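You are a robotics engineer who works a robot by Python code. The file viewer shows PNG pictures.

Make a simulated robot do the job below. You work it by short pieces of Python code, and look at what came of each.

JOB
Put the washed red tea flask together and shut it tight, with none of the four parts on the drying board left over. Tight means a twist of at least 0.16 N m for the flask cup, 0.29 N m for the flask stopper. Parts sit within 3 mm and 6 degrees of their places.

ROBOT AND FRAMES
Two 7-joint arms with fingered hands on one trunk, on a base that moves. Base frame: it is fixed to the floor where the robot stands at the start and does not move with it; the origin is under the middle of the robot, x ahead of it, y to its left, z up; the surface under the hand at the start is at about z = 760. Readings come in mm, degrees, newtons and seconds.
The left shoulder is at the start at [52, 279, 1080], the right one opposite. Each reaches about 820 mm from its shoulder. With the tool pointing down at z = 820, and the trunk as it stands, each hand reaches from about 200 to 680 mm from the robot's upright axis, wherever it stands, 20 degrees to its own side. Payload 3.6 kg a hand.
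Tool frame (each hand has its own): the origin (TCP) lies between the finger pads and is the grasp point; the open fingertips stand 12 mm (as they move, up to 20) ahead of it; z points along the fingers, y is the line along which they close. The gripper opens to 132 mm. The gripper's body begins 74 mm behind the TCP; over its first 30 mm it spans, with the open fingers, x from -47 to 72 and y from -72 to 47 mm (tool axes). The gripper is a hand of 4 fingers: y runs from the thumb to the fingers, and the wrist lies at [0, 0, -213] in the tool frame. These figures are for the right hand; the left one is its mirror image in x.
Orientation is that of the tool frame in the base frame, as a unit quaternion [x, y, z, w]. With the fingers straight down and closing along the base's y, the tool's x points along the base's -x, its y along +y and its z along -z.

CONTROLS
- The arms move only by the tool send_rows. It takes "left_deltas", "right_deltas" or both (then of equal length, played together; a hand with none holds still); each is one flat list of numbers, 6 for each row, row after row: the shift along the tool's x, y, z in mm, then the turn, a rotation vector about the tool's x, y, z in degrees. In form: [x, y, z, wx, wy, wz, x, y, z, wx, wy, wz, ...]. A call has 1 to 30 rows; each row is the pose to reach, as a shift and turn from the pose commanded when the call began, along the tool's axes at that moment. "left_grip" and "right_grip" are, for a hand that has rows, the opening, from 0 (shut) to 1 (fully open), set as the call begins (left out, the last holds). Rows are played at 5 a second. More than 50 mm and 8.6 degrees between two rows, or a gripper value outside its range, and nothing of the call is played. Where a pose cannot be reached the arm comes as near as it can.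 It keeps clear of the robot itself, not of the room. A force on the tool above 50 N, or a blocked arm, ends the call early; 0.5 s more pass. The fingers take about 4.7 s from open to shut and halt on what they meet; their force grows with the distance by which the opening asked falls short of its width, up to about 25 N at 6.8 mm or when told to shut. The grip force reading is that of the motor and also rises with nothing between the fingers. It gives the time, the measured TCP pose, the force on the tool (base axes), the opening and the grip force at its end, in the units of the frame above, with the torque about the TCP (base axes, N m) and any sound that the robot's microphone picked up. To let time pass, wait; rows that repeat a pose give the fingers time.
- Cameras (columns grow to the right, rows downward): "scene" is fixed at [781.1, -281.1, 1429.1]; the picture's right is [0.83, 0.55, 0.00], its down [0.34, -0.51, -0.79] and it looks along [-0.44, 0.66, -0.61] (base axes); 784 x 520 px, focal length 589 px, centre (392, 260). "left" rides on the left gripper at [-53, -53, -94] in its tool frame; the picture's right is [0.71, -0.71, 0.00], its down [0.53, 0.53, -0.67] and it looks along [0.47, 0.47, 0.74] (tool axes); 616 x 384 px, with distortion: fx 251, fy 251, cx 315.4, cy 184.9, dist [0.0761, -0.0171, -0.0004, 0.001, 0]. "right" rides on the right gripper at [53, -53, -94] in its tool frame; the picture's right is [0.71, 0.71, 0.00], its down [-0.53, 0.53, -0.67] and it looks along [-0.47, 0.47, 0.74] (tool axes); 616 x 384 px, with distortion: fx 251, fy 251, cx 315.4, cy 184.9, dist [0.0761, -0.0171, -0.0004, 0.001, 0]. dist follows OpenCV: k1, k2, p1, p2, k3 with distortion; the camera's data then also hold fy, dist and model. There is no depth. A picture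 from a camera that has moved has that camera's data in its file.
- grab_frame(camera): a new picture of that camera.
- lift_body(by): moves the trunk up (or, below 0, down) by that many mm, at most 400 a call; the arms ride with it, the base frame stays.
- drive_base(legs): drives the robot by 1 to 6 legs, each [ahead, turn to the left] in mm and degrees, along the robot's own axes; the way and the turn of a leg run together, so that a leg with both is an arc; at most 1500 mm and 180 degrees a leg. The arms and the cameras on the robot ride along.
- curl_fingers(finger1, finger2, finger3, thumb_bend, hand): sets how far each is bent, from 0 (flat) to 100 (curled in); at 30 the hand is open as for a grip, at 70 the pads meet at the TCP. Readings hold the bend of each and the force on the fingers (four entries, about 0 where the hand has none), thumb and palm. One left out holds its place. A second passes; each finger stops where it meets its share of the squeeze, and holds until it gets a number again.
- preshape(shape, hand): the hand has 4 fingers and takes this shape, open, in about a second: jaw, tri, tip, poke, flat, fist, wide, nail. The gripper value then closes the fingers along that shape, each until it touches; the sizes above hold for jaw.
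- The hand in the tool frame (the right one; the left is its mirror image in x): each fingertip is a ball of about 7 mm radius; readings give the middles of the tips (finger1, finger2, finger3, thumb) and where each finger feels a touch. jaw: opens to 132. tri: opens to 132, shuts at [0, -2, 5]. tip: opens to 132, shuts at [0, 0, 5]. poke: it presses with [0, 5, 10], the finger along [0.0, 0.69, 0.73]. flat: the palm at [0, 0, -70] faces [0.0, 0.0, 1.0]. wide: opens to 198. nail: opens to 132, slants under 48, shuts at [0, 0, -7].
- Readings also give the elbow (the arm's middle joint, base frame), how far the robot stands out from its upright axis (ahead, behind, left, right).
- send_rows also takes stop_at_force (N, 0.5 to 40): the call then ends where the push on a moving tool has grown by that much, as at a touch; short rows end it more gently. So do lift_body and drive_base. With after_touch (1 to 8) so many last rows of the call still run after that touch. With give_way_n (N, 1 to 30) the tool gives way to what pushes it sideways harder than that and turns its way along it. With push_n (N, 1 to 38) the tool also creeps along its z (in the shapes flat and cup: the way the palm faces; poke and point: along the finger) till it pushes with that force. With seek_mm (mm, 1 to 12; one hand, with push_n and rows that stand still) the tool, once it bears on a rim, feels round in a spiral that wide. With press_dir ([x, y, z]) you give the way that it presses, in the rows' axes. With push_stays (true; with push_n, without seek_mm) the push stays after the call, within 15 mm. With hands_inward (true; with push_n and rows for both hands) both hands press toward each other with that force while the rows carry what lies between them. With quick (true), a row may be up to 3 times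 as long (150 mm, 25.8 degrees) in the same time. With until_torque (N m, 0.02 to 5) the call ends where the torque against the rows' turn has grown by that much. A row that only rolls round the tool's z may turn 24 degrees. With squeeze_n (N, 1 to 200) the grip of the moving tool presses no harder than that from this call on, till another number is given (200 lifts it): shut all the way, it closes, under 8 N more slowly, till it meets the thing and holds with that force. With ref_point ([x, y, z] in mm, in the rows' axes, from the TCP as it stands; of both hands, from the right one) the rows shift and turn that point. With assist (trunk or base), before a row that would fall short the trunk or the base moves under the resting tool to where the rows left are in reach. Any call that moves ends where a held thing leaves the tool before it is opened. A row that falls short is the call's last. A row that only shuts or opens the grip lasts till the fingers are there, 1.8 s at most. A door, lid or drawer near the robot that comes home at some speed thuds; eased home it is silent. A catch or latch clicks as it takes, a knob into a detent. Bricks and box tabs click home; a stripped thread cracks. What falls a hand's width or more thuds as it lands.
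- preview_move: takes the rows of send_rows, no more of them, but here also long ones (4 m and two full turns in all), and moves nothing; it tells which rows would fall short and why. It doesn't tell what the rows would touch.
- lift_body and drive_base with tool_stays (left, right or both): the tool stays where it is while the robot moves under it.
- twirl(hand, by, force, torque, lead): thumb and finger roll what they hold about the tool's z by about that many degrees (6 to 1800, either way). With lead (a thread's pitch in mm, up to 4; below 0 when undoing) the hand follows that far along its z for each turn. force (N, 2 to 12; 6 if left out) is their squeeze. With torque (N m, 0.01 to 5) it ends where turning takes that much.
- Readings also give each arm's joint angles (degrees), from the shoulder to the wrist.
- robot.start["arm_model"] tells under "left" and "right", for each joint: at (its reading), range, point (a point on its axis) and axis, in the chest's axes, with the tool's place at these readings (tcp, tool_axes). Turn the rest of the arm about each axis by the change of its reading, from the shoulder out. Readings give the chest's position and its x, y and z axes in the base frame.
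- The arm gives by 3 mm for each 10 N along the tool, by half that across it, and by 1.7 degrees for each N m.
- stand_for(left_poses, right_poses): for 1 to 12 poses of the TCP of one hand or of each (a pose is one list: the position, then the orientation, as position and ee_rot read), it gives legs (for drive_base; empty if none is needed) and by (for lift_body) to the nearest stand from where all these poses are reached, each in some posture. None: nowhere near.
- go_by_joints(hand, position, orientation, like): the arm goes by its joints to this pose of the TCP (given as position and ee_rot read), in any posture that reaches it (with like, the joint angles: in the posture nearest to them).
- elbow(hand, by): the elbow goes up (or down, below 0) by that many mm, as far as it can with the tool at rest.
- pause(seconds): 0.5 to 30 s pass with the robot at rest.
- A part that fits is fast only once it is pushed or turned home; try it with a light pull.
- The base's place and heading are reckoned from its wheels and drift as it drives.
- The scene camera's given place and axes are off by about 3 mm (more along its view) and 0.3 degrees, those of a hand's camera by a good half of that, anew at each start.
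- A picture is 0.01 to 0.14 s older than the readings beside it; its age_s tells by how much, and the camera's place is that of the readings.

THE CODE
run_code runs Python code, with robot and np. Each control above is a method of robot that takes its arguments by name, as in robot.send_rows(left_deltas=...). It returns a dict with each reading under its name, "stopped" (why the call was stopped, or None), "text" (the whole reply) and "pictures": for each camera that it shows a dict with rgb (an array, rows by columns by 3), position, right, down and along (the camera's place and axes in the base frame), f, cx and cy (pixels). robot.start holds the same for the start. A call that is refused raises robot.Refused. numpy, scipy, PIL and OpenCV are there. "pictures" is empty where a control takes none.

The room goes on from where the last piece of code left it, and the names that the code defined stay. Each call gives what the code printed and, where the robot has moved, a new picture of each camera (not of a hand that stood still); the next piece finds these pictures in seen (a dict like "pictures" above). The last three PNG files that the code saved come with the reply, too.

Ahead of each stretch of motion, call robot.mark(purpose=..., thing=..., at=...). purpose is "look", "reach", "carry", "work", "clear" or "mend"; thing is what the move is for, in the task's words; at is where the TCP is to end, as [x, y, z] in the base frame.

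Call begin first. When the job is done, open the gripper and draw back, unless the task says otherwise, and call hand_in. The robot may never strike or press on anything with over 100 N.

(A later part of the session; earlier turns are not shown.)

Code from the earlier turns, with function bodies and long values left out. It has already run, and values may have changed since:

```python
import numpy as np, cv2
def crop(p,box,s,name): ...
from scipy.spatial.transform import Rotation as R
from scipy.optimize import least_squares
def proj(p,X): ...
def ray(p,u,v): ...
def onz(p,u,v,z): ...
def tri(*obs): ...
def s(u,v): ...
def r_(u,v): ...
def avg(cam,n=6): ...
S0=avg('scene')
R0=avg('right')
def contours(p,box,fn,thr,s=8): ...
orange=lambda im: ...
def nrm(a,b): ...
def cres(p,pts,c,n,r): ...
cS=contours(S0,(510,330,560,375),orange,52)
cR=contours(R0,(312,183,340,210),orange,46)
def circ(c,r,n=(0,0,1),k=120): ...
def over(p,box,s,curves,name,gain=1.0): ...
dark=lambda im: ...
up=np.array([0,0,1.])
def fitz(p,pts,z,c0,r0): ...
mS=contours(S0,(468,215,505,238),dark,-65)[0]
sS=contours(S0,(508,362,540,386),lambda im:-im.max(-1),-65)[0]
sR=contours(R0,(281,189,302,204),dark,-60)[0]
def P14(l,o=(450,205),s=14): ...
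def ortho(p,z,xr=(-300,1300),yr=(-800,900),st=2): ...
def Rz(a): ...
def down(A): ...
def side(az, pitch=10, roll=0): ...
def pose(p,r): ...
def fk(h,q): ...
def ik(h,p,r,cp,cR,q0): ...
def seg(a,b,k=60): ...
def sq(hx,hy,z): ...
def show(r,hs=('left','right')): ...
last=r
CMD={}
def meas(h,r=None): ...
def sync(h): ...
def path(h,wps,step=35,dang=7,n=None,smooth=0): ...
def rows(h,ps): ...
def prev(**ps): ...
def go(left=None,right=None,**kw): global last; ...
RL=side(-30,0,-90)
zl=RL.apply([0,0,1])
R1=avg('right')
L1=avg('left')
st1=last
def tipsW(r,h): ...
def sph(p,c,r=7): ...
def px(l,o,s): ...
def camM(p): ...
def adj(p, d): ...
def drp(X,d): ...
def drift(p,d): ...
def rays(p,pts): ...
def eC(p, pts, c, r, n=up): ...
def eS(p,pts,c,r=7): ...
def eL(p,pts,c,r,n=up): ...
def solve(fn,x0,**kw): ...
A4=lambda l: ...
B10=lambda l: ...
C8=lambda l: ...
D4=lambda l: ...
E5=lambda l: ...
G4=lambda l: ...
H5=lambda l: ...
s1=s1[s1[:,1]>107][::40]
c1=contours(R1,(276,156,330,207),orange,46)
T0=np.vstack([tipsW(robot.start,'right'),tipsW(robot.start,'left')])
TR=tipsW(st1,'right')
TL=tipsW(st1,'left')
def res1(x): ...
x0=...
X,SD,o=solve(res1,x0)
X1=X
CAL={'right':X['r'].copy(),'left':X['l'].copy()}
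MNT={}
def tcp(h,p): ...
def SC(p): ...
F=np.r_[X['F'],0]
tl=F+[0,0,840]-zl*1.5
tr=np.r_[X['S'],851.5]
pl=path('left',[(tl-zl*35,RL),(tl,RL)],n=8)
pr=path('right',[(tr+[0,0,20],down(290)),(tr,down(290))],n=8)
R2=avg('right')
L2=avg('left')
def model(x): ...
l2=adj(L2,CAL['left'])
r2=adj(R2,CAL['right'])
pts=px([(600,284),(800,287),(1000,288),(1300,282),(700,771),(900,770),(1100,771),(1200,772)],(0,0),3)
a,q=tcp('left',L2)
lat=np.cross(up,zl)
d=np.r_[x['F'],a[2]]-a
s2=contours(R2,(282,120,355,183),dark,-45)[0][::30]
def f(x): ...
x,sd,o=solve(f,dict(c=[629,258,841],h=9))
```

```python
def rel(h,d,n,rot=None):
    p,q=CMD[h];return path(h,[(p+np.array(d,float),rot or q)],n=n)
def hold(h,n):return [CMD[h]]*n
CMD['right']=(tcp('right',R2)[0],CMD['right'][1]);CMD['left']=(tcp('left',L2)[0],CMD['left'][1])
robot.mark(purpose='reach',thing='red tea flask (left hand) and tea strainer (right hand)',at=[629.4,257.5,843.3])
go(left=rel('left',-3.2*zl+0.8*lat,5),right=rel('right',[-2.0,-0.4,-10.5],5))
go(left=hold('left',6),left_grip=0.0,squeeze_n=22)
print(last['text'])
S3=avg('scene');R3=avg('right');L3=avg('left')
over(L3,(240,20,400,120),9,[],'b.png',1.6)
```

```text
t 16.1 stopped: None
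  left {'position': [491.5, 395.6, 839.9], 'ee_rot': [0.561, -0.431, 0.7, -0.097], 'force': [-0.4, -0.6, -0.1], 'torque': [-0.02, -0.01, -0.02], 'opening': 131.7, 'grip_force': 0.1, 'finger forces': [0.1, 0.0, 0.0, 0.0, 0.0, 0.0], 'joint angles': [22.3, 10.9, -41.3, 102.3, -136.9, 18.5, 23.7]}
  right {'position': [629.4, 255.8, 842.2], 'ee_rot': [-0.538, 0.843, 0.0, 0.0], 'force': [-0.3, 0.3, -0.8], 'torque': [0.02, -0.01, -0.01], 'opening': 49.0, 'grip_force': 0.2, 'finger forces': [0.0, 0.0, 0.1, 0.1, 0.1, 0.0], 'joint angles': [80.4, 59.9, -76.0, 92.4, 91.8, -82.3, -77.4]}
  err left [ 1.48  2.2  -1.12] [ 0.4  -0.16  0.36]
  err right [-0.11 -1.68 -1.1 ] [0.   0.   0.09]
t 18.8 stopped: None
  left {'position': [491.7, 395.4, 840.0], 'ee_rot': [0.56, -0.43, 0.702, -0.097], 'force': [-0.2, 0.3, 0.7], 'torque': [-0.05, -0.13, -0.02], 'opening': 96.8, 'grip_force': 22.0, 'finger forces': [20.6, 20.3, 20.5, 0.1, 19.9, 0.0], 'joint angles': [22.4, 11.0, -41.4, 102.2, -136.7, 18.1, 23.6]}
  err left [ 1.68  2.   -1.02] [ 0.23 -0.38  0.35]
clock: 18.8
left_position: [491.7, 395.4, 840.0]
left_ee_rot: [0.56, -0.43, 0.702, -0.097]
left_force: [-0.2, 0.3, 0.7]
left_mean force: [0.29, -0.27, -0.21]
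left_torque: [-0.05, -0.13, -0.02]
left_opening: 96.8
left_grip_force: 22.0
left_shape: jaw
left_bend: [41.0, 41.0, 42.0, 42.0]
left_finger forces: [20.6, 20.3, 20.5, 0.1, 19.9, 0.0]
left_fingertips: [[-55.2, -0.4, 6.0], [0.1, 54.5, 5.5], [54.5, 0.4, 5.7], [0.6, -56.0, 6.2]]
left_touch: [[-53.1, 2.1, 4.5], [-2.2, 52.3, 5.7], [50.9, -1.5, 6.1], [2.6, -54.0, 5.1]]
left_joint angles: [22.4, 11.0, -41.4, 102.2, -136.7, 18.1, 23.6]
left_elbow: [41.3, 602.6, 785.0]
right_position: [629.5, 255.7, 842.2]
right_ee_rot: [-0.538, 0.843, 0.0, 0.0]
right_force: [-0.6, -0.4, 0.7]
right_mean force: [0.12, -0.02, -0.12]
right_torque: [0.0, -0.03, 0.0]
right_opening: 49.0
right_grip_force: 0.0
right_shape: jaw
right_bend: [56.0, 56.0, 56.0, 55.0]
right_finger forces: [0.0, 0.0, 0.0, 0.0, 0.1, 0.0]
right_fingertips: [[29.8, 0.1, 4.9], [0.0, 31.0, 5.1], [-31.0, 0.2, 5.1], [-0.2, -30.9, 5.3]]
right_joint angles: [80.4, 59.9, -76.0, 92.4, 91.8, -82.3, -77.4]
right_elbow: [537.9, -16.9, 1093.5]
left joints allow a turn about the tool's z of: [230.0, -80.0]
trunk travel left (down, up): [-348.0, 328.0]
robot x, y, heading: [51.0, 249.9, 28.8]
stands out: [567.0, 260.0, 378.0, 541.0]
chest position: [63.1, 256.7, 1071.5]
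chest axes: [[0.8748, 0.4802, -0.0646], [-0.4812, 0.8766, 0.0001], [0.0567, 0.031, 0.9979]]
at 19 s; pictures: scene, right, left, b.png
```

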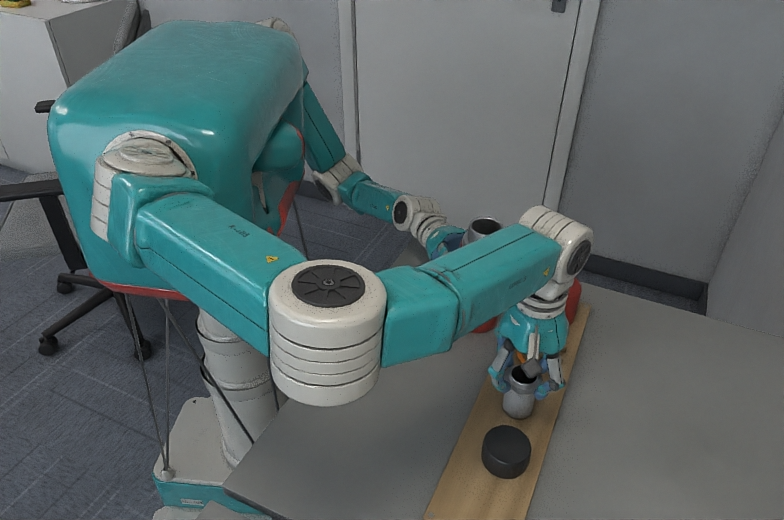

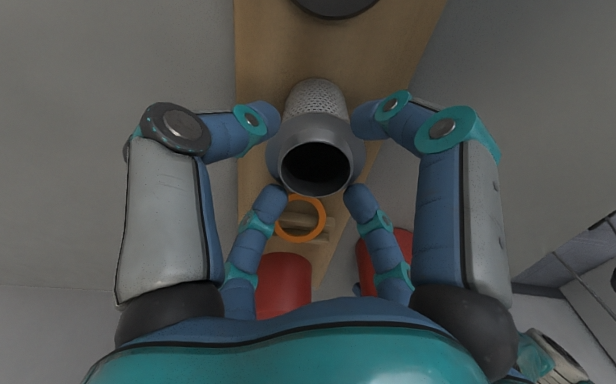

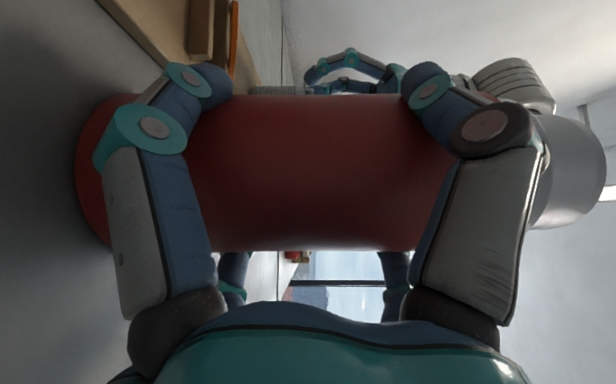

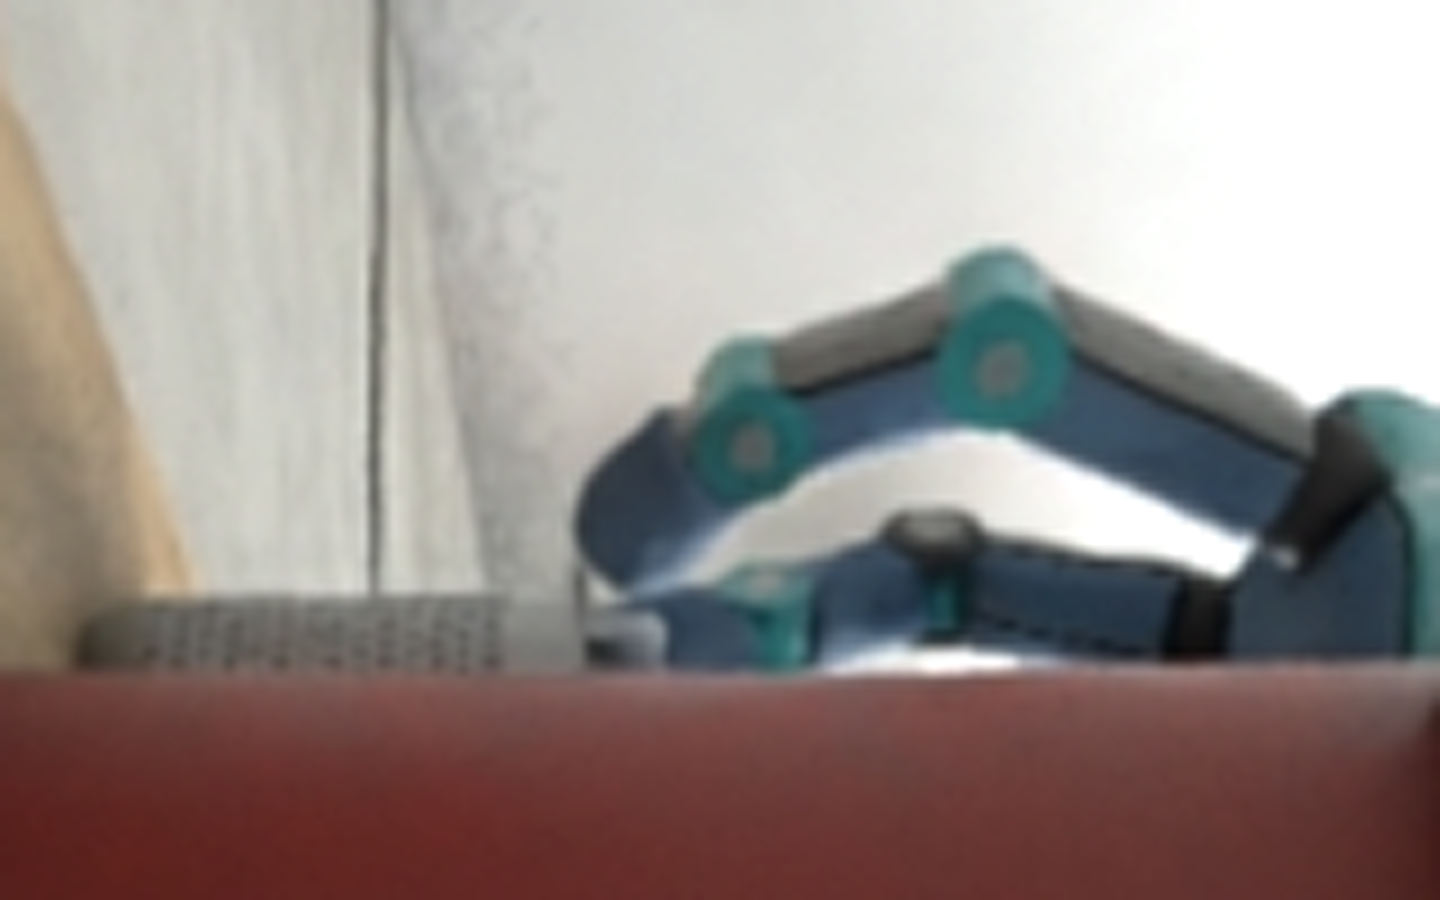

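```python
from scipy.ndimage import map_coordinates,gaussian_filter1d
def arc(c,r,azs,n=up):
    n=np.array(n,float);a=np.array([1.,0,0]);a=a-n*(a@n);a/=np.linalg.norm(a);b=np.cross(n,a);t=np.radians(np.array(azs,float))[:,None]
    return np.array(c,float)+r*(np.cos(t)*a+np.sin(t)*b)
def snap(p,c,r,azs,n=up,w=2.5):
    azs=np.array(azs,float);q=proj(p,arc(c,r,azs,n));t=proj(p,arc(c,r,azs+1,n))-q;t/=np.linalg.norm(t,axis=1)[:,None];nn=np.c_[-t[:,1],t[:,0]]
    s=np.arange(-w-2,w+2.01,.1);out=[];im=p['rgb'].astype(float)
    for a,m,tt in zip(q,nn,t):
        pr=0
        for k in (-1.5,-.5,.5,1.5):
            xy=a+s[:,None]*m+k*tt;pr=pr+np.stack([map_coordinates(im[...,ch],[xy[:,1],xy[:,0]],order=1,mode='nearest') for ch in range(3)],1)
        g=np.linalg.norm(gaussian_filter1d(pr,6,axis=0,order=1),axis=1);g[np.abs(s)>w]=0;out.append(a+s[np.argmax(g)]*m)
    return np.array(out)
r3=adj(R3,CAL['right']);a,q=tcp('right',R3)
x={'c':np.array([629.4,257.5,841.])}
for w in (4,2):
    pts=snap(r3,x['c'],16.4,np.arange(0,360,12),w=w);x,sd,o=solve(lambda x:[eC(r3,pts,x['c'],16.4)],x,f_scale=.5)
print(x,o.fun.std(),a,x['c']-a)
over(r3,(250,70,390,230),7,[circ(x['c'],16.4),circ(x['c']-[0,0,9],25.5),circ(x['c']-[0,0,70],19.5)],'a.png',1.6)
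```

```text
{'c': array([630.5 , 257.85, 841.02])} 0.39906917922849355 [631.55 256.43 841.38] [-1.05  1.42 -0.36]
at 19 s; pictures: a.png
```

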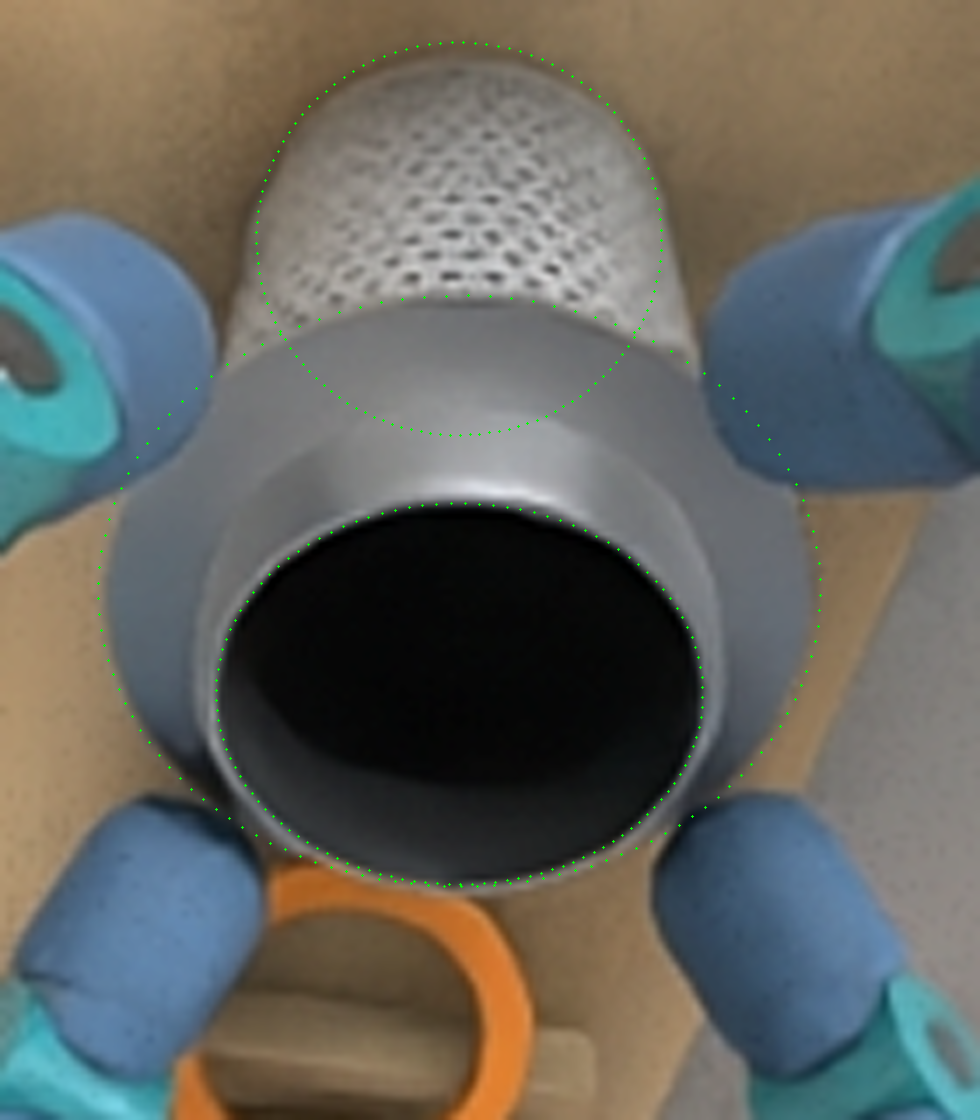

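```python
CMD['right']=(np.array([630.6,256.1,841.8]),CMD['right'][1])
robot.mark(purpose='reach',thing='tea strainer',at=[629.6,257.7,843.1])
pr=rel('right',[-1.0,1.6,1.3],1)
go(right=pr*5,right_grip=0.0,squeeze_n=7)
print(last['right_fingertips'],last.get('right_touch'),last.get('right_mean force'))
R4=avg('right');L4=avg('left')
over(L4,(240,20,400,120),7,[],'b.png',1.6)
over(R4,(230,70,410,230),6,[],'a.png',1.6)
```

```text
t 20.3 stopped: None
  right {'position': [630.1, 257.4, 842.5], 'ee_rot': [-0.538, 0.843, 0.0, 0.0], 'force': [0.3, -0.1, 0.0], 'torque': [0.0, 0.0, 0.02], 'opening': 36.8, 'grip_force': 6.5, 'finger forces': [5.6, 6.4, 4.6, 0.1, 6.1, 0.1], 'joint angles': [80.6, 59.5, -75.9, 92.3, 91.9, -82.5, -77.2]}
  err right [ 0.5 -0.3 -0.6] [0.   0.   0.09]
[[24.8, -0.5, 4.6], [-0.4, 26.2, 4.5], [-22.8, 0.0, 3.9], [0.8, -23.7, 5.2]] [[24.4, -0.2, 13.6], [0.8, 25.4, 11.8], [-19.3, 0.2, 3.9], [0.0, -24.4, 11.1]] [0.08, -0.15, 0.32]
at 20 s; pictures: scene, right, b.png, a.png
```

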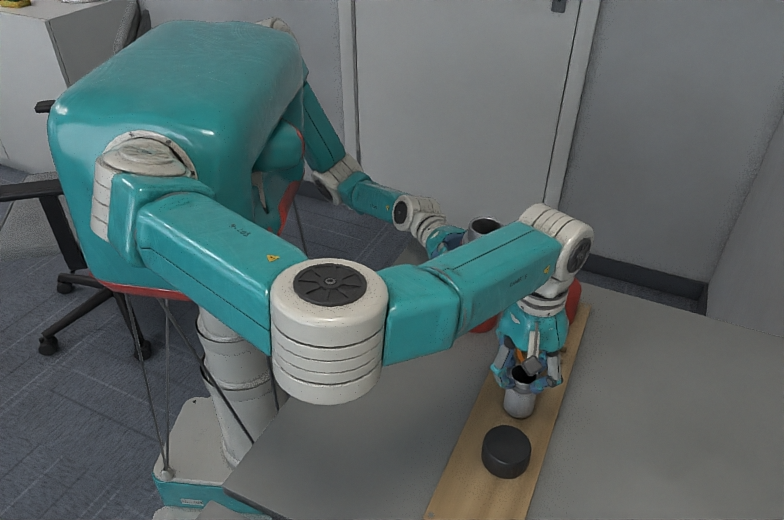

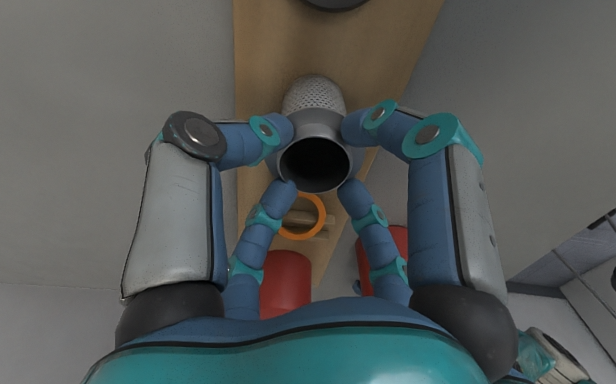

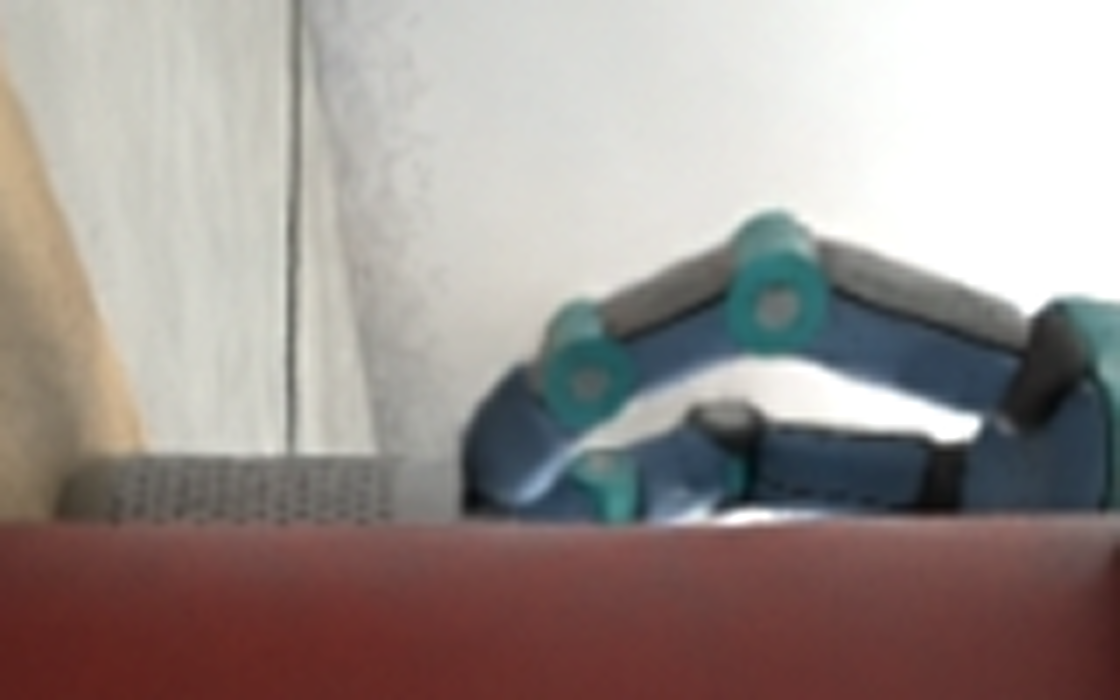

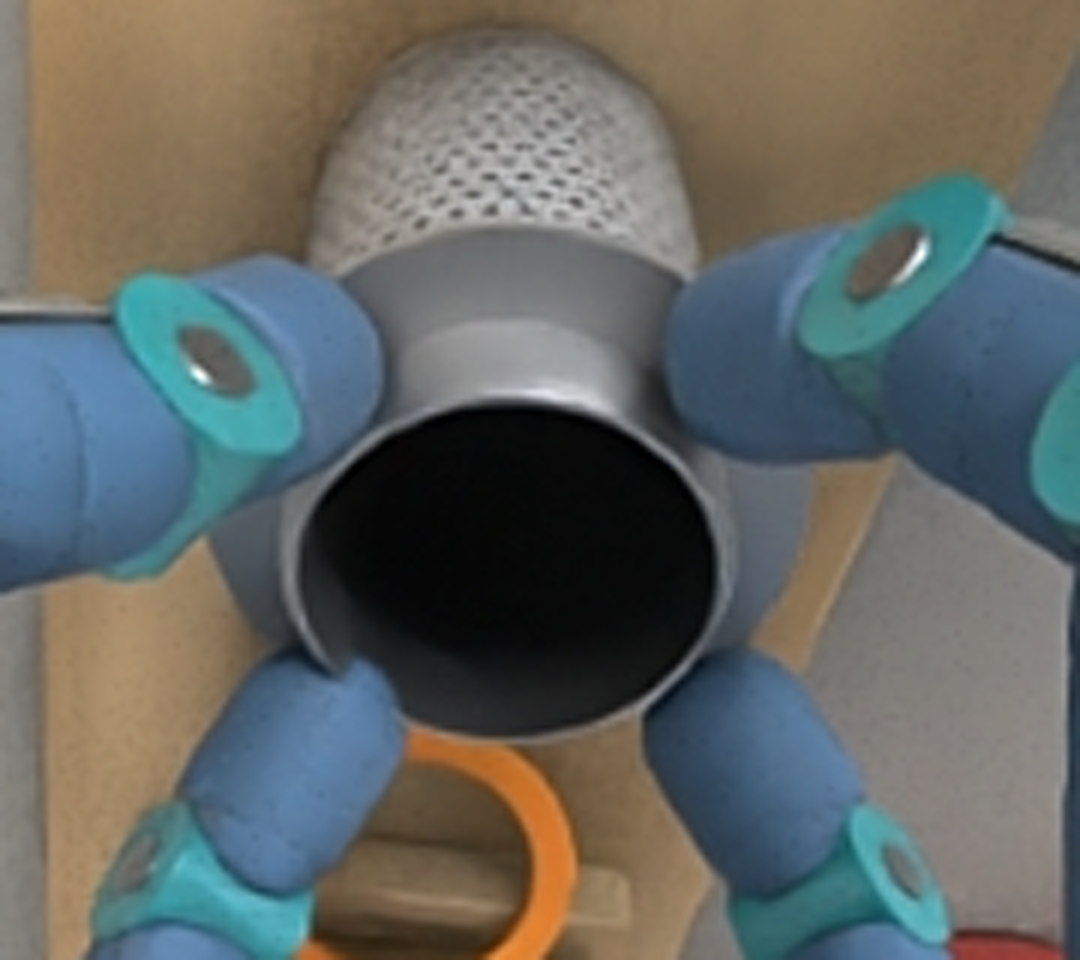

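```python
robot.mark(purpose='carry',thing='tea strainer',at=[492.5,393.5,1032])
go(right=rel('right',[0,0,10],3),squeeze_n=10)
print(last['right_fingertips'],last.get('right_touch'))
ff=np.array(last['right_finger forces'])[[0,1,2,4]]
if not last['stopped'] and ff.min()>3 and last['right_opening']>30:
    pr=path('right',[((625,263,960),down(290)),((585,303,1035),down(290)),((520,366,1040),down(290)),((492.5,393.5,1032),down(290))],step=25,smooth=3)
    print([p[0].round() for p in pr]);prev(right=pr)
    go(right=pr)
    print(last['right_fingertips'],last.get('right_touch'))
S5=avg('scene');R5=avg('right');L5=avg('left');st5=last
over(R5,(230,30,410,230),6,[],'a.png',1.4)
over(S5,(420,130,550,290),7,[],'b.png',1.4)
```

```text
t 21.4 stopped: None
  right {'position': [627.9, 258.8, 852.1], 'ee_rot': [-0.538, 0.843, 0.0, 0.0], 'force': [-0.9, -0.5, 0.5], 'torque': [-0.02, 0.01, 0.0], 'opening': 36.8, 'grip_force': 9.4, 'finger forces': [7.6, 8.7, 6.9, 0.0, 8.7, 0.0], 'joint angles': [81.4, 59.9, -75.4, 92.6, 92.6, -83.6, -77.1]}
  err right [-1.7  1.1 -1. ] [0.   0.   0.09]
[[24.8, -0.5, 4.6], [-0.4, 26.2, 4.5], [-22.8, 0.0, 3.9], [0.8, -23.7, 5.2]] [[24.7, -0.1, 12.7], [0.3, 25.6, 13.1], [-18.8, -0.3, 4.2], [-0.2, -23.8, 10.8]]
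[array([629., 259., 877.]), array([627., 260., 900.]), array([626., 262., 924.]), array([623., 265., 946.]), array([617., 271., 968.]), array([609., 279., 987.]), array([ 599.,  288., 1005.]), array([ 588.,  300., 1020.]), array([ 574.,  313., 1030.]), array([ 559.,  328., 1036.]), array([ 542.,  344., 1038.]), array([ 526.,  361., 1037.]), array([ 509.,  377., 1035.]), array([ 492.,  394., 1032.])]
every row is in reach
right fingertips at the last pose, as now bent (base frame): [[480.0, 371.0, 1027.0], [467.0, 405.0, 1027.0], [500.0, 415.0, 1028.0], [512.0, 384.0, 1027.0]]
t 23.2 stopped: stopped in row 8 (right hand): the held thing left the tool; the commanded pose is now the measured one
  right {'position': [597.7, 289.6, 1005.0], 'ee_rot': [-0.538, 0.843, -0.001, 0.0], 'force': [-0.1, 0.7, 0.7], 'torque': [-0.01, 0.05, 0.0], 'opening': 17.7, 'grip_force': 0.0, 'finger forces': [0.0, 0.1, 0.0, 0.0, 0.0, 0.0], 'joint angles': [96.9, 58.5, -69.6, 90.4, 103.7, -98.9, -72.3]}
heard thud
  err right [0. 0. 0.] [0. 0. 0.]
[[16.3, 0.1, 4.5], [-0.3, 15.7, 4.7], [-16.7, -0.5, 4.5], [0.1, -17.5, 5.1]] None
at 24 s; pictures: scene, right, a.png, b.png
```

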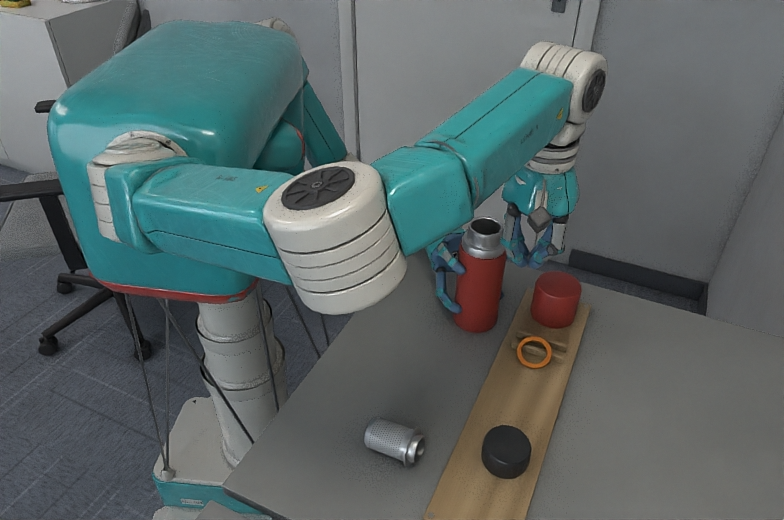

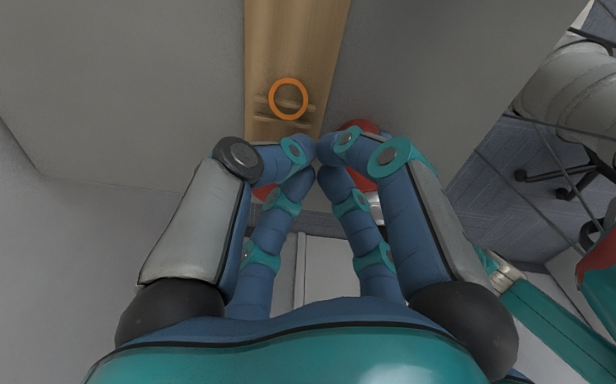

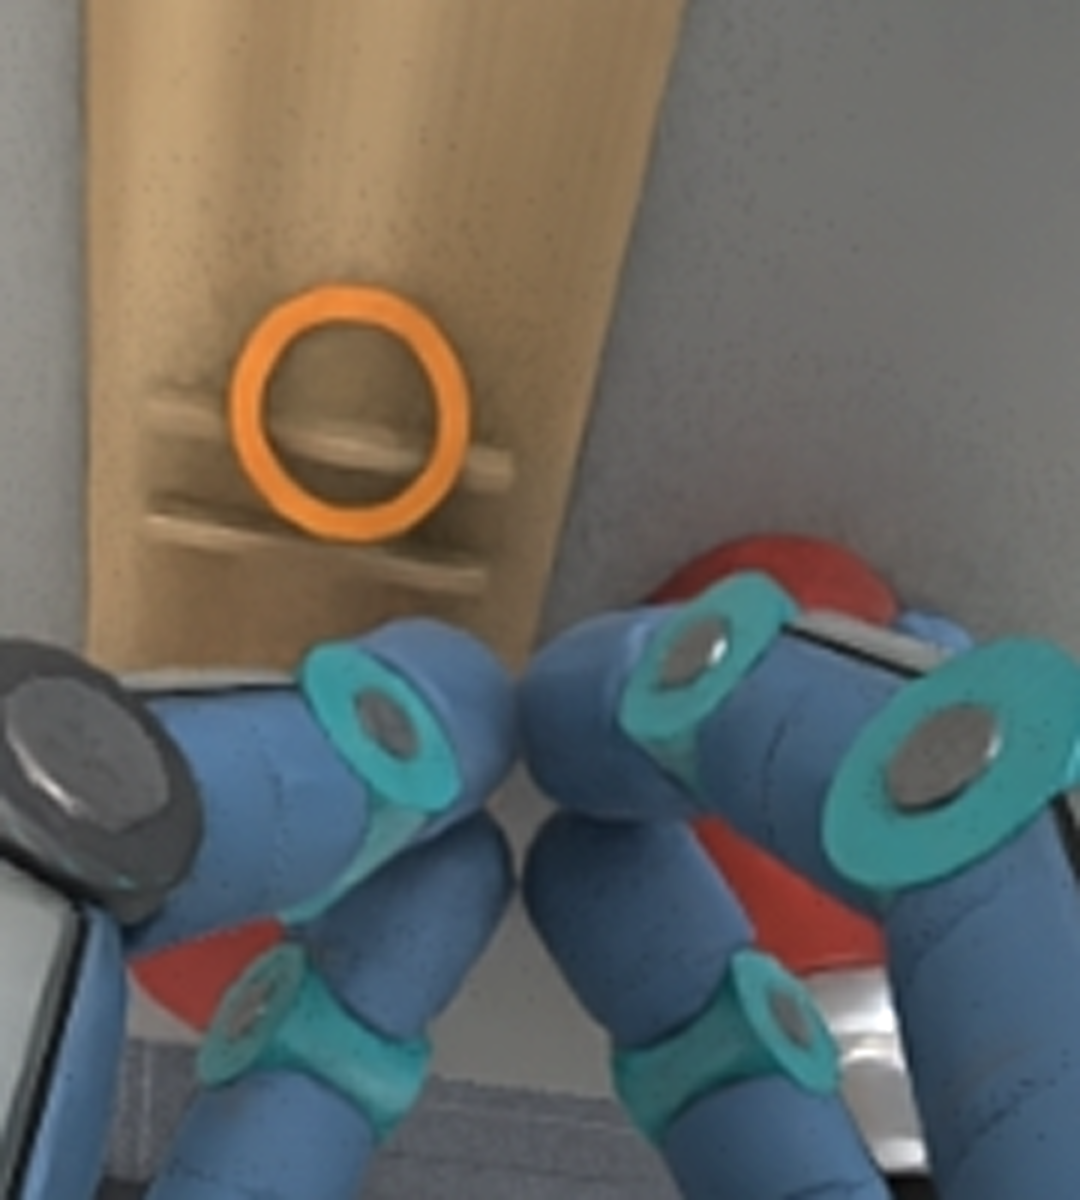

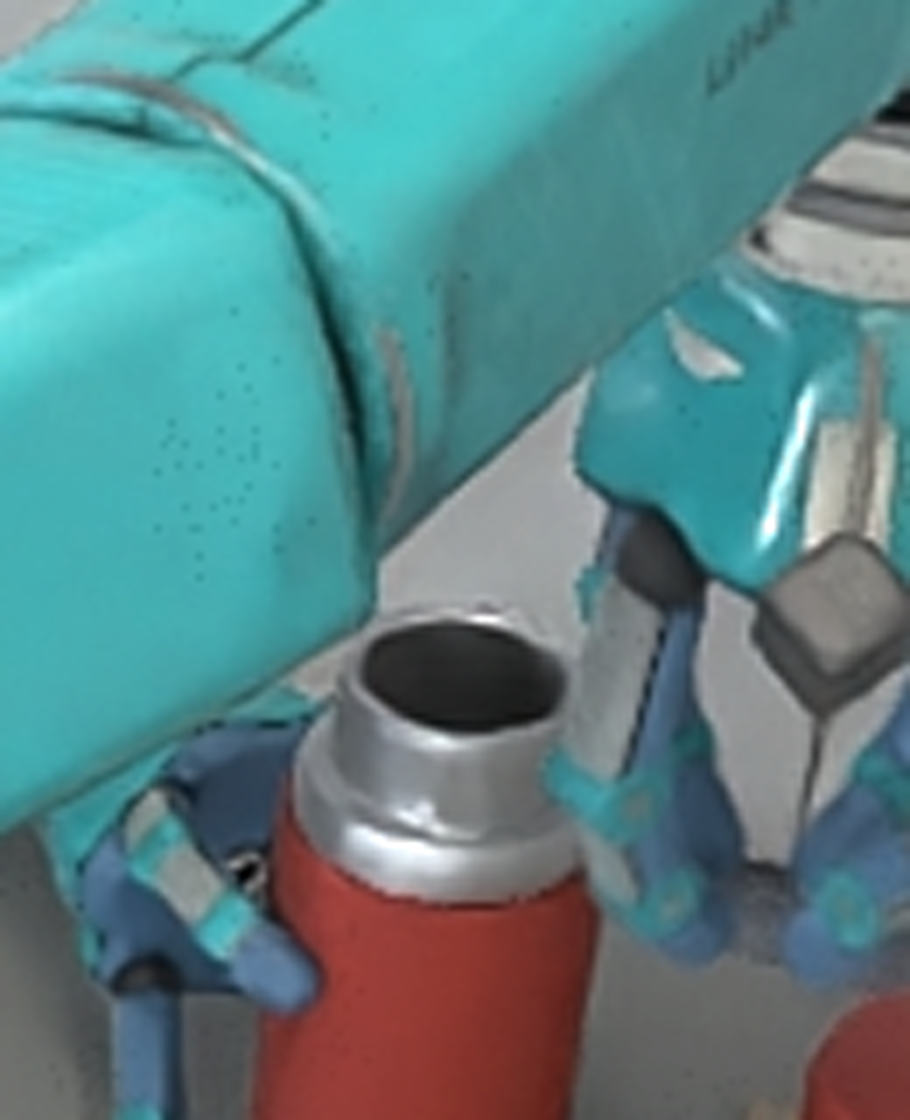

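```python
S6=avg('scene');print(np.abs(S6['rgb'][410:475,355:435].astype(float)-S5['rgb'][410:475,355:435]).mean())
print(np.abs(S6['rgb'][420:480,478:535].astype(float)-S0['rgb'][420:480,478:535]).mean())
over(S6,(350,405,440,480),12,[],'a.png',1.4)
over(SC(S6),(440,200,600,490),4,model(X1),'b.png',1.4)
```

```text
1.6924358974358975
3.498440545808967
at 24 s; pictures: a.png, b.png
```

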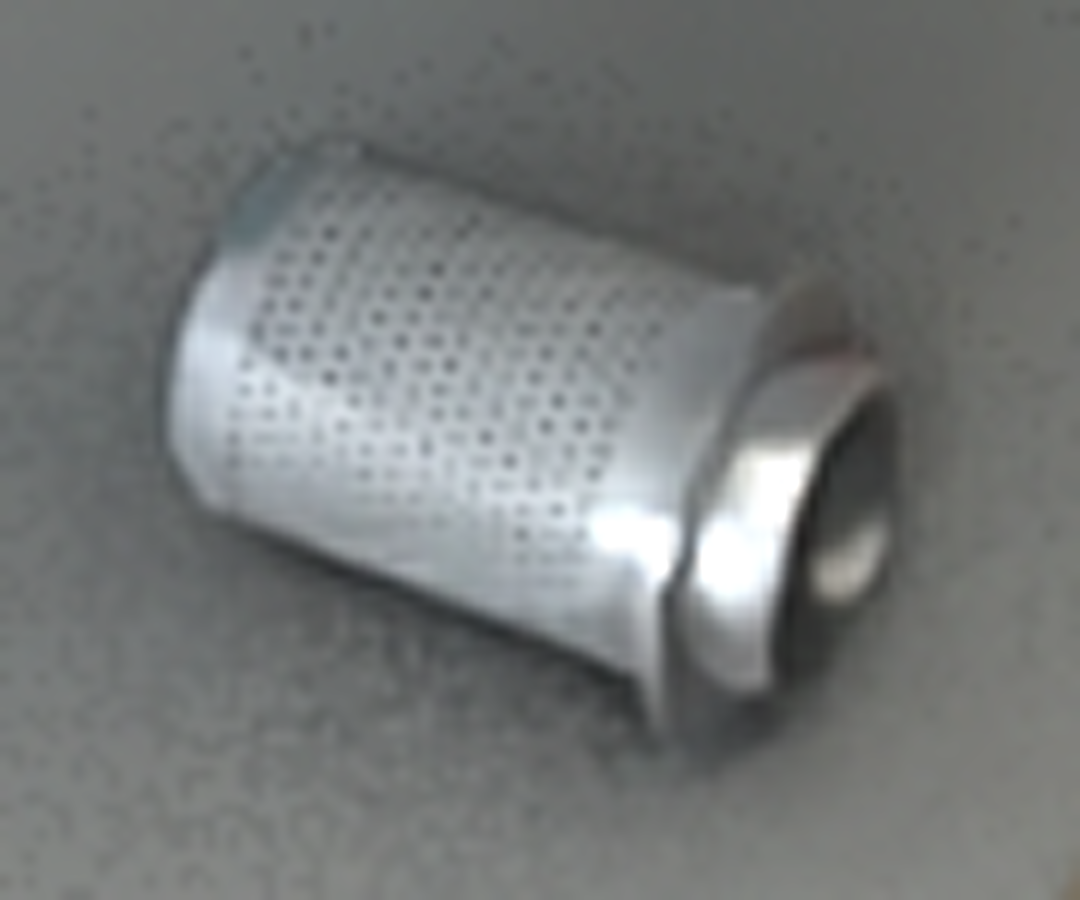

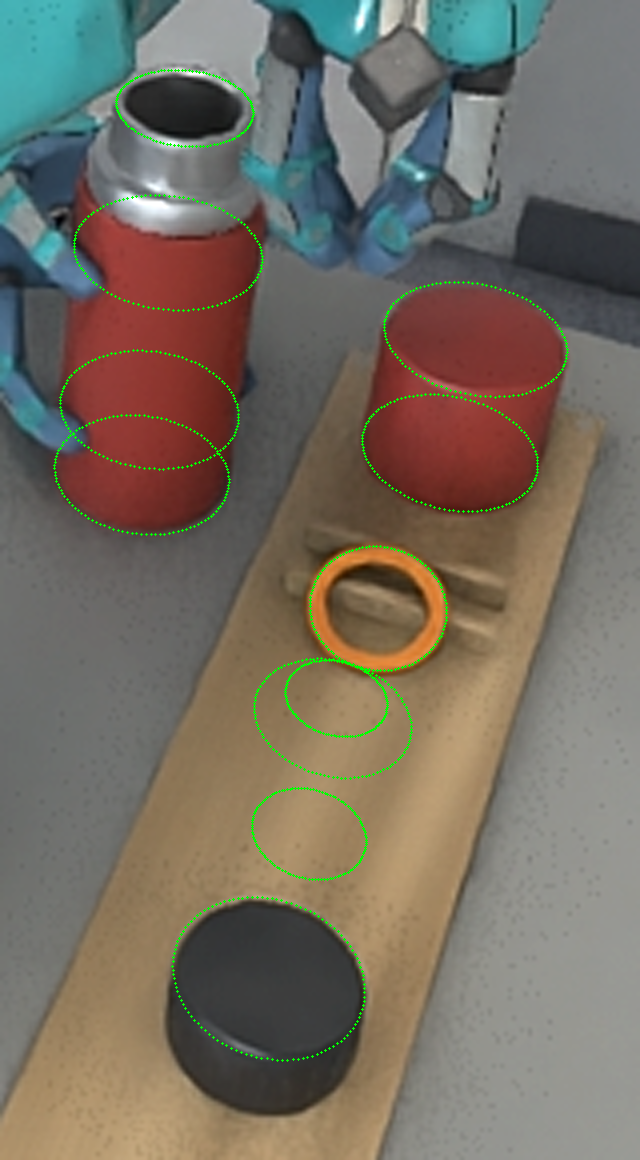

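```python
s6=SC(S6);K12=lambda l:px(l,(350,405),12)
def dirv(az,el):az,el=np.radians([az,el]);return np.array([np.cos(az)*np.cos(el),np.sin(az)*np.cos(el),np.sin(el)])
def f(x):
    c=np.r_[x['c'],762+25.3];n=dirv(x['az'],6)
    return [eL(s6,K12([(370,152),(550,222),(740,290),(240,517),(430,595),(630,675)]),c,x['rb'],n),eC(s6,K12([(760,330),(715,440),(680,560),(660,660),(680,755),(810,275)]),c,25.3,n),eC(s6,K12([(880,385),(835,430),(795,540),(770,650),(780,695),(890,520)]),c+9.5*n,16.4,n),eC(s6,K12([(170,420),(190,310),(235,215)]),c-x['L']*n,17.5,n)]
x,sd,o=solve(f,dict(c=[540,130],az=10,rb=19.5,L=60));print(x,sd,o.fun.std())
Sc=np.r_[x['c'],787.3];Saz=x['az'];Sn=dirv(Saz,6)
def tilt(q,axis,a):return R.from_rotvec(np.array(axis)*np.radians(a))*q
def gr(az,a=15):return tilt(down(az+225),dirv(az+90,0),a)
Rg=gr(Saz);print(Rg.as_matrix().T)
pin=Sc-11*Sn;tg=pin-Rg.apply([0,0,4]);print(pin,tg)
cp=np.array(last['chest position']);cR_=np.array(last['chest axes']).T
qj,e,el=ik('right',tg,Rg,cp,cR_,np.array(last['right_joint angles']));print(qj,e,el)
for az in (80,95,110,125):
    Rp=gr(az,15-84)
    for z in (1010,955):
        q2,e,el=ik('right',(492,393,z),Rp,cp,cR_,qj);print(az,Rp.apply([0,0,1]),q2.round(),round(e,1),el.round())
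```

```text
{'c': array([550.95, 114.82]), 'az': np.float64(6.751322209323613), 'rb': np.float64(20.323642197467482), 'L': np.float64(62.33689009914075)} {'c': array([0.57, 0.63]), 'az': np.float64(1.0986212196518539), 'rb': np.float64(0.5592728410039126), 'L': np.float64(1.0734017330736838)} 0.41801767570201703
[[-0.96 -0.11  0.26]
 [-0.12  0.99 -0.  ]
 [-0.26 -0.03 -0.97]]
[540.09 113.53 786.15] [541.12 113.66 790.01]
[ 70.52  81.05 -82.93 111.77 101.88 -74.49 -26.3 ] 0.0024291533137447098 [ 498.87 -130.56 1103.09]
80 [ 0.16  0.92 -0.36] [ 65.  68. -54. 136.  43. -38. -39.] 0.0 [ 522.  -84. 1065.]
80 [ 0.16  0.92 -0.36] [ 55.  64. -54. 134.  33. -37. -40.] 0.0 [ 514.  -86. 1016.]
95 [-0.08  0.93 -0.36] [ 71.  73. -63. 127.  84. -19. -82.] 0.0 [ 518.  -94. 1095.]
95 [-0.08  0.93 -0.36] [ 71.  72. -73. 126.  69. -11. -74.] 0.0 [ 520.  -89. 1084.]
110 [-0.32  0.88 -0.36] [  53.   58.  -35.  114.  110.  -46. -121.] 0.0 [517. -65. 996.]
110 [-0.32  0.88 -0.36] [  47.   56.  -37.  113.  109.  -43. -127.] 0.0 [505. -71. 968.]
125 [-0.54  0.76 -0.36] [  54.   49.  -30.  101.  121.  -65. -138.] 0.0 [520. -22. 974.]
125 [-0.54  0.76 -0.36] [  49.   47.  -32.  100.  119.  -63. -144.] 0.0 [508. -29. 948.]
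at 24 s; pictures: none, as the robot has not moved
```

```python
Rg=gr(Saz,13);tg=pin-Rg.apply([0,0,4]);pre=tg-Rg.apply([0,0,55])
robot.mark(purpose='mend',thing='tea strainer',at=[float(v) for v in tg])
last=robot.preshape(shape='tip',hand='right');show(last,['right']);print(last['right_fingertips'],last['right_bend'])
CMD['right']=((meas('right')[0]+tcp('right',R5)[0])/2,down(290))
pr=path('right',[(pre-Rg.apply([0,0,50]),Rg),(pre,Rg)],step=28,smooth=2)
prev(right=pr)
go(right=pr,right_grip=66/132);print(last['right_fingertips'])
S7=avg('scene');R7=avg('right');st7=last
def smodel(c,n,rb=20,L=61):return [circ(c,25.3,n),circ(c+9.5*n,16.3,n),circ(c-(L-3)*n,rb,n),circ(c-25*n,rb,n),circ(c-L*n,rb-2.5,n)]
over(adj(R7,CAL['right']),(200,20,430,230),6,smodel(Sc,Sn),'a.png',1.4)
```

```text
t 24.6 stopped: None
  right {'position': [597.7, 289.1, 1004.8], 'ee_rot': [-0.538, 0.843, 0.0, 0.0], 'force': [0.2, 0.2, -0.4], 'torque': [0.0, 0.02, 0.0], 'opening': 131.6, 'grip_force': 0.0, 'finger forces': [0.1, 0.1, 0.1, 0.1, 0.1, 0.0], 'joint angles': [96.8, 58.6, -69.6, 90.5, 103.7, -98.8, -72.3]}
[[89.7, -0.4, -4.0], [-0.6, 69.8, 6.6], [-90.3, 0.0, -4.5], [-0.8, -68.6, 6.8]] [13.0, 31.0, 12.0, 32.0]
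every row is in reach
right fingertips at the last pose, as now bent (base frame): [[467.0, 105.0, 868.0], [543.0, 185.0, 837.0], [641.0, 127.0, 828.0], [560.0, 47.0, 837.0]]
t 27.4 stopped: None
  right {'position': [553.1, 118.5, 844.0], 'ee_rot': [-0.062, 0.992, -0.007, -0.114], 'force': [0.6, 0.3, 0.6], 'torque': [-0.03, -0.01, 0.01], 'opening': 65.2, 'grip_force': 0.2, 'finger forces': [0.0, 0.1, 0.0, 0.0, 0.0, 0.0], 'joint angles': [74.0, 83.9, -77.6, 113.1, 104.9, -80.9, -25.9]}
  err right [-0.17  3.41  0.36] [0.   0.11 0.4 ]
[[95.0, 0.3, -7.9], [0.6, 38.5, 6.4], [-94.4, -0.6, -7.3], [-0.1, -39.8, 4.8]]
at 27 s; pictures: scene, right, a.png
```

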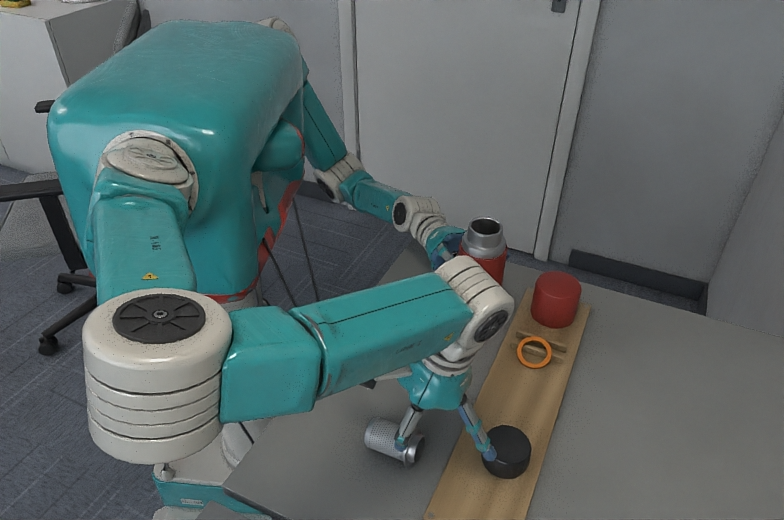

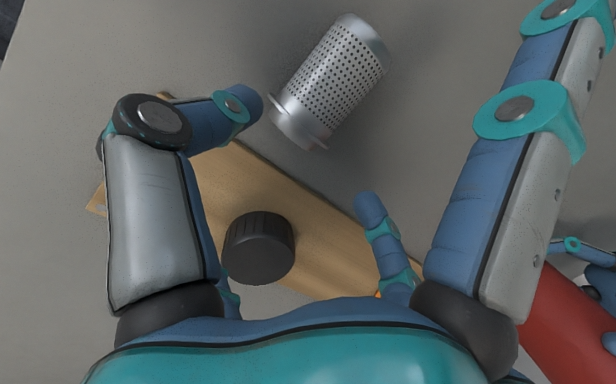

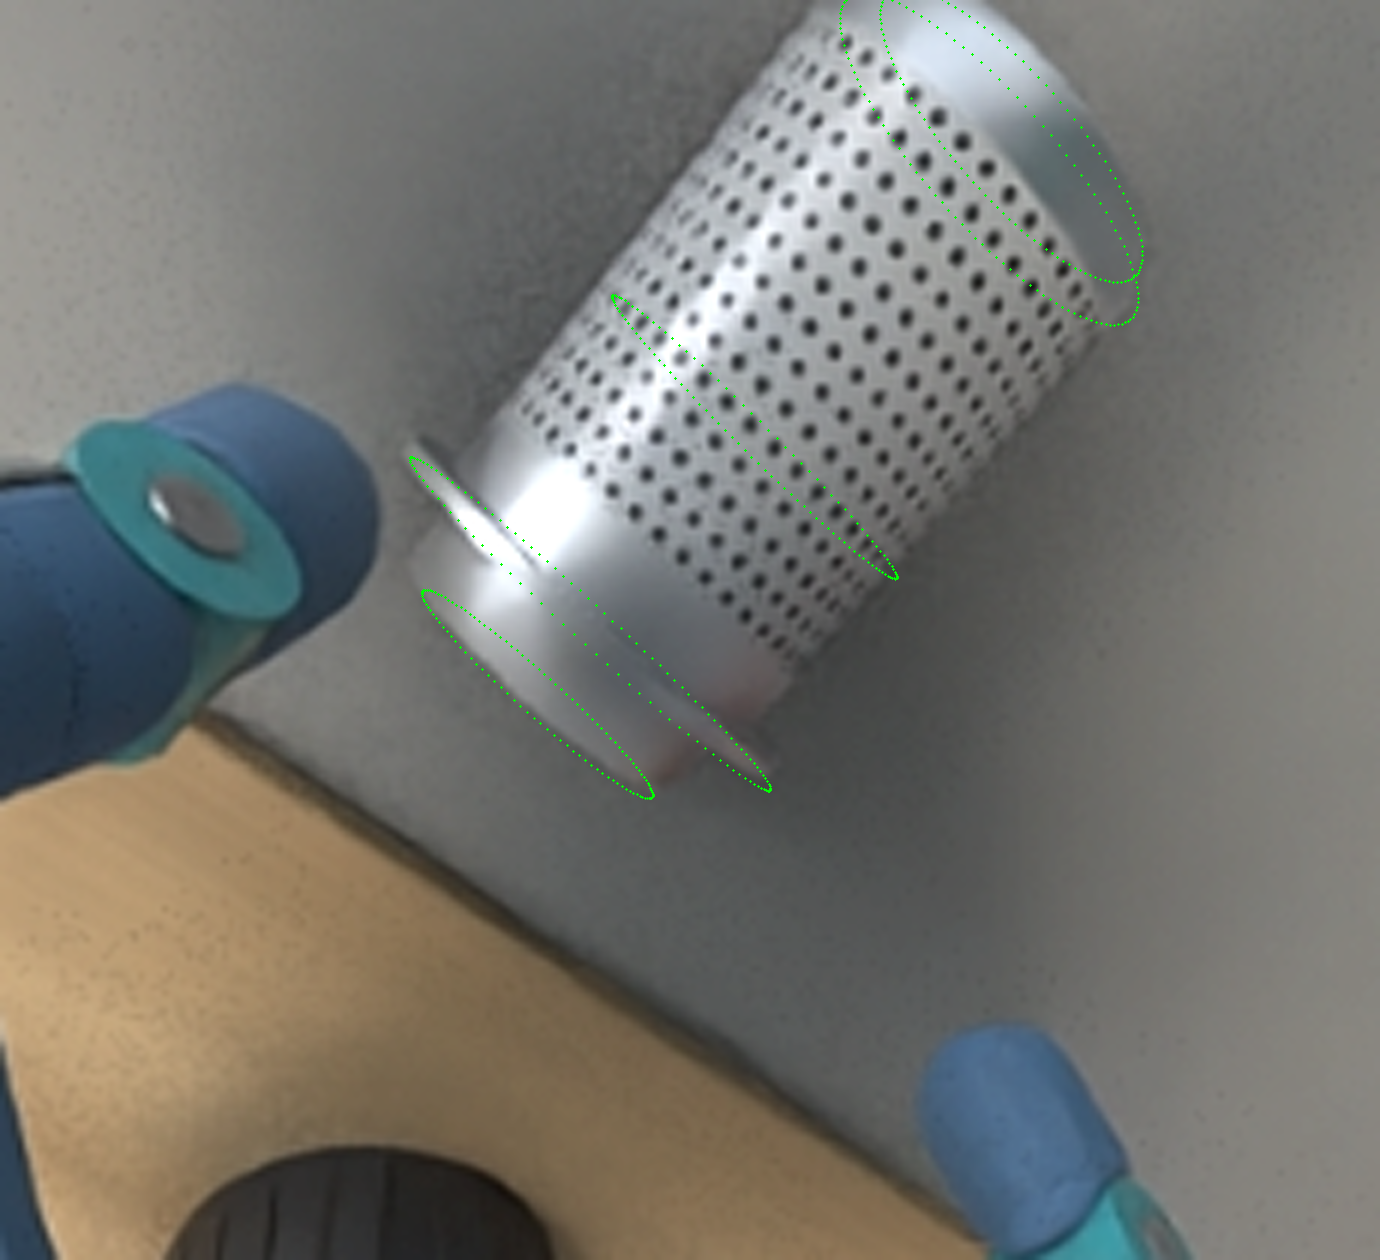

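```python
r7=adj(R7,CAL['right']);M6=lambda l:px(l,(200,20),6)
def f(x):
    c=x['c'];n=dirv(x['az'],x['el']);c2=c+x['o']
    return [x['o']/1.2,(x['el']-5.5)/1,eL(s6,K12([(370,152),(550,222),(740,290),(240,517),(430,595),(630,675)]),c2,x['rb'],n),eC(s6,K12([(760,330),(715,440),(680,560),(660,660),(680,755),(810,275)]),c2,x['rf'],n),eC(s6,K12([(880,385),(835,430),(795,540),(770,650),(780,695),(890,520)]),c2+9.5*n,16.3,n),
      eL(r7,M6([(487,428),(580,305),(680,178),(795,25),(790,690),(900,560),(1000,445),(1100,328)]),c,x['rb'],n),eC(r7,M6([(407,440),(450,510),(778,775),(740,762)]),c,x['rf'],n),eC(r7,M6([(412,570),(450,640),(520,710),(600,768),(660,783)]),c+9.5*n,17.3,n)]
x,sd,o=solve(f,dict(c=Sc,az=Saz,el=6,rb=20,rf=25.3,o=[0,0,0]));print(x,sd,o.fun.std())
Sc=x['c'];Saz=x['az'];Sn=dirv(x['az'],x['el']);print(tcp('right',R7)[0],meas('right')[0],CMD['right'][0])
last=robot.curl_fingers(finger1=0,finger3=0,hand='right');show(last,['right']);print(last['right_fingertips'],last['right_bend'])
over(r7,(230,0,430,180),6,smodel(Sc,Sn,x['rb']),'a.png',1.4)
```

```text
{'c': array([550.05, 113.26, 788.62]), 'az': np.float64(8.018200046980937), 'el': np.float64(4.820636718131278), 'rb': np.float64(20.076593349565943), 'rf': np.float64(25.478660631079816), 'o': array([0.93, 0.68, 0.11])} {'c': array([0.53, 0.91, 2.59]), 'az': np.float64(0.5690589625362561), 'el': np.float64(0.9806072782010876), 'rb': np.float64(0.37031030500746026), 'rf': np.float64(0.9514591653639438), 'o': array([1.29, 0.91, 1.13])} 0.41572431517068886
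[551.55 117.06 843.12] [553.1 118.5 844. ] [553.27 115.09 843.64]
t 28.6 stopped: None
  right {'position': [553.2, 118.0, 843.7], 'ee_rot': [-0.062, 0.992, -0.007, -0.114], 'force': [0.5, 0.0, 0.6], 'torque': [-0.03, 0.03, 0.0], 'opening': 89.5, 'grip_force': 0.0, 'finger forces': [0.1, 0.1, 0.0, 0.1, 0.0, 0.1], 'joint angles': [74.0, 84.0, -77.6, 113.1, 104.9, -80.9, -25.9]}
[[94.4, 0.3, -9.4], [0.6, 38.5, 6.4], [-94.4, -0.6, -7.3], [-0.1, -39.8, 4.8]] [5.0, 50.0, 6.0, 50.0]
at 29 s; pictures: scene, right, a.png
```

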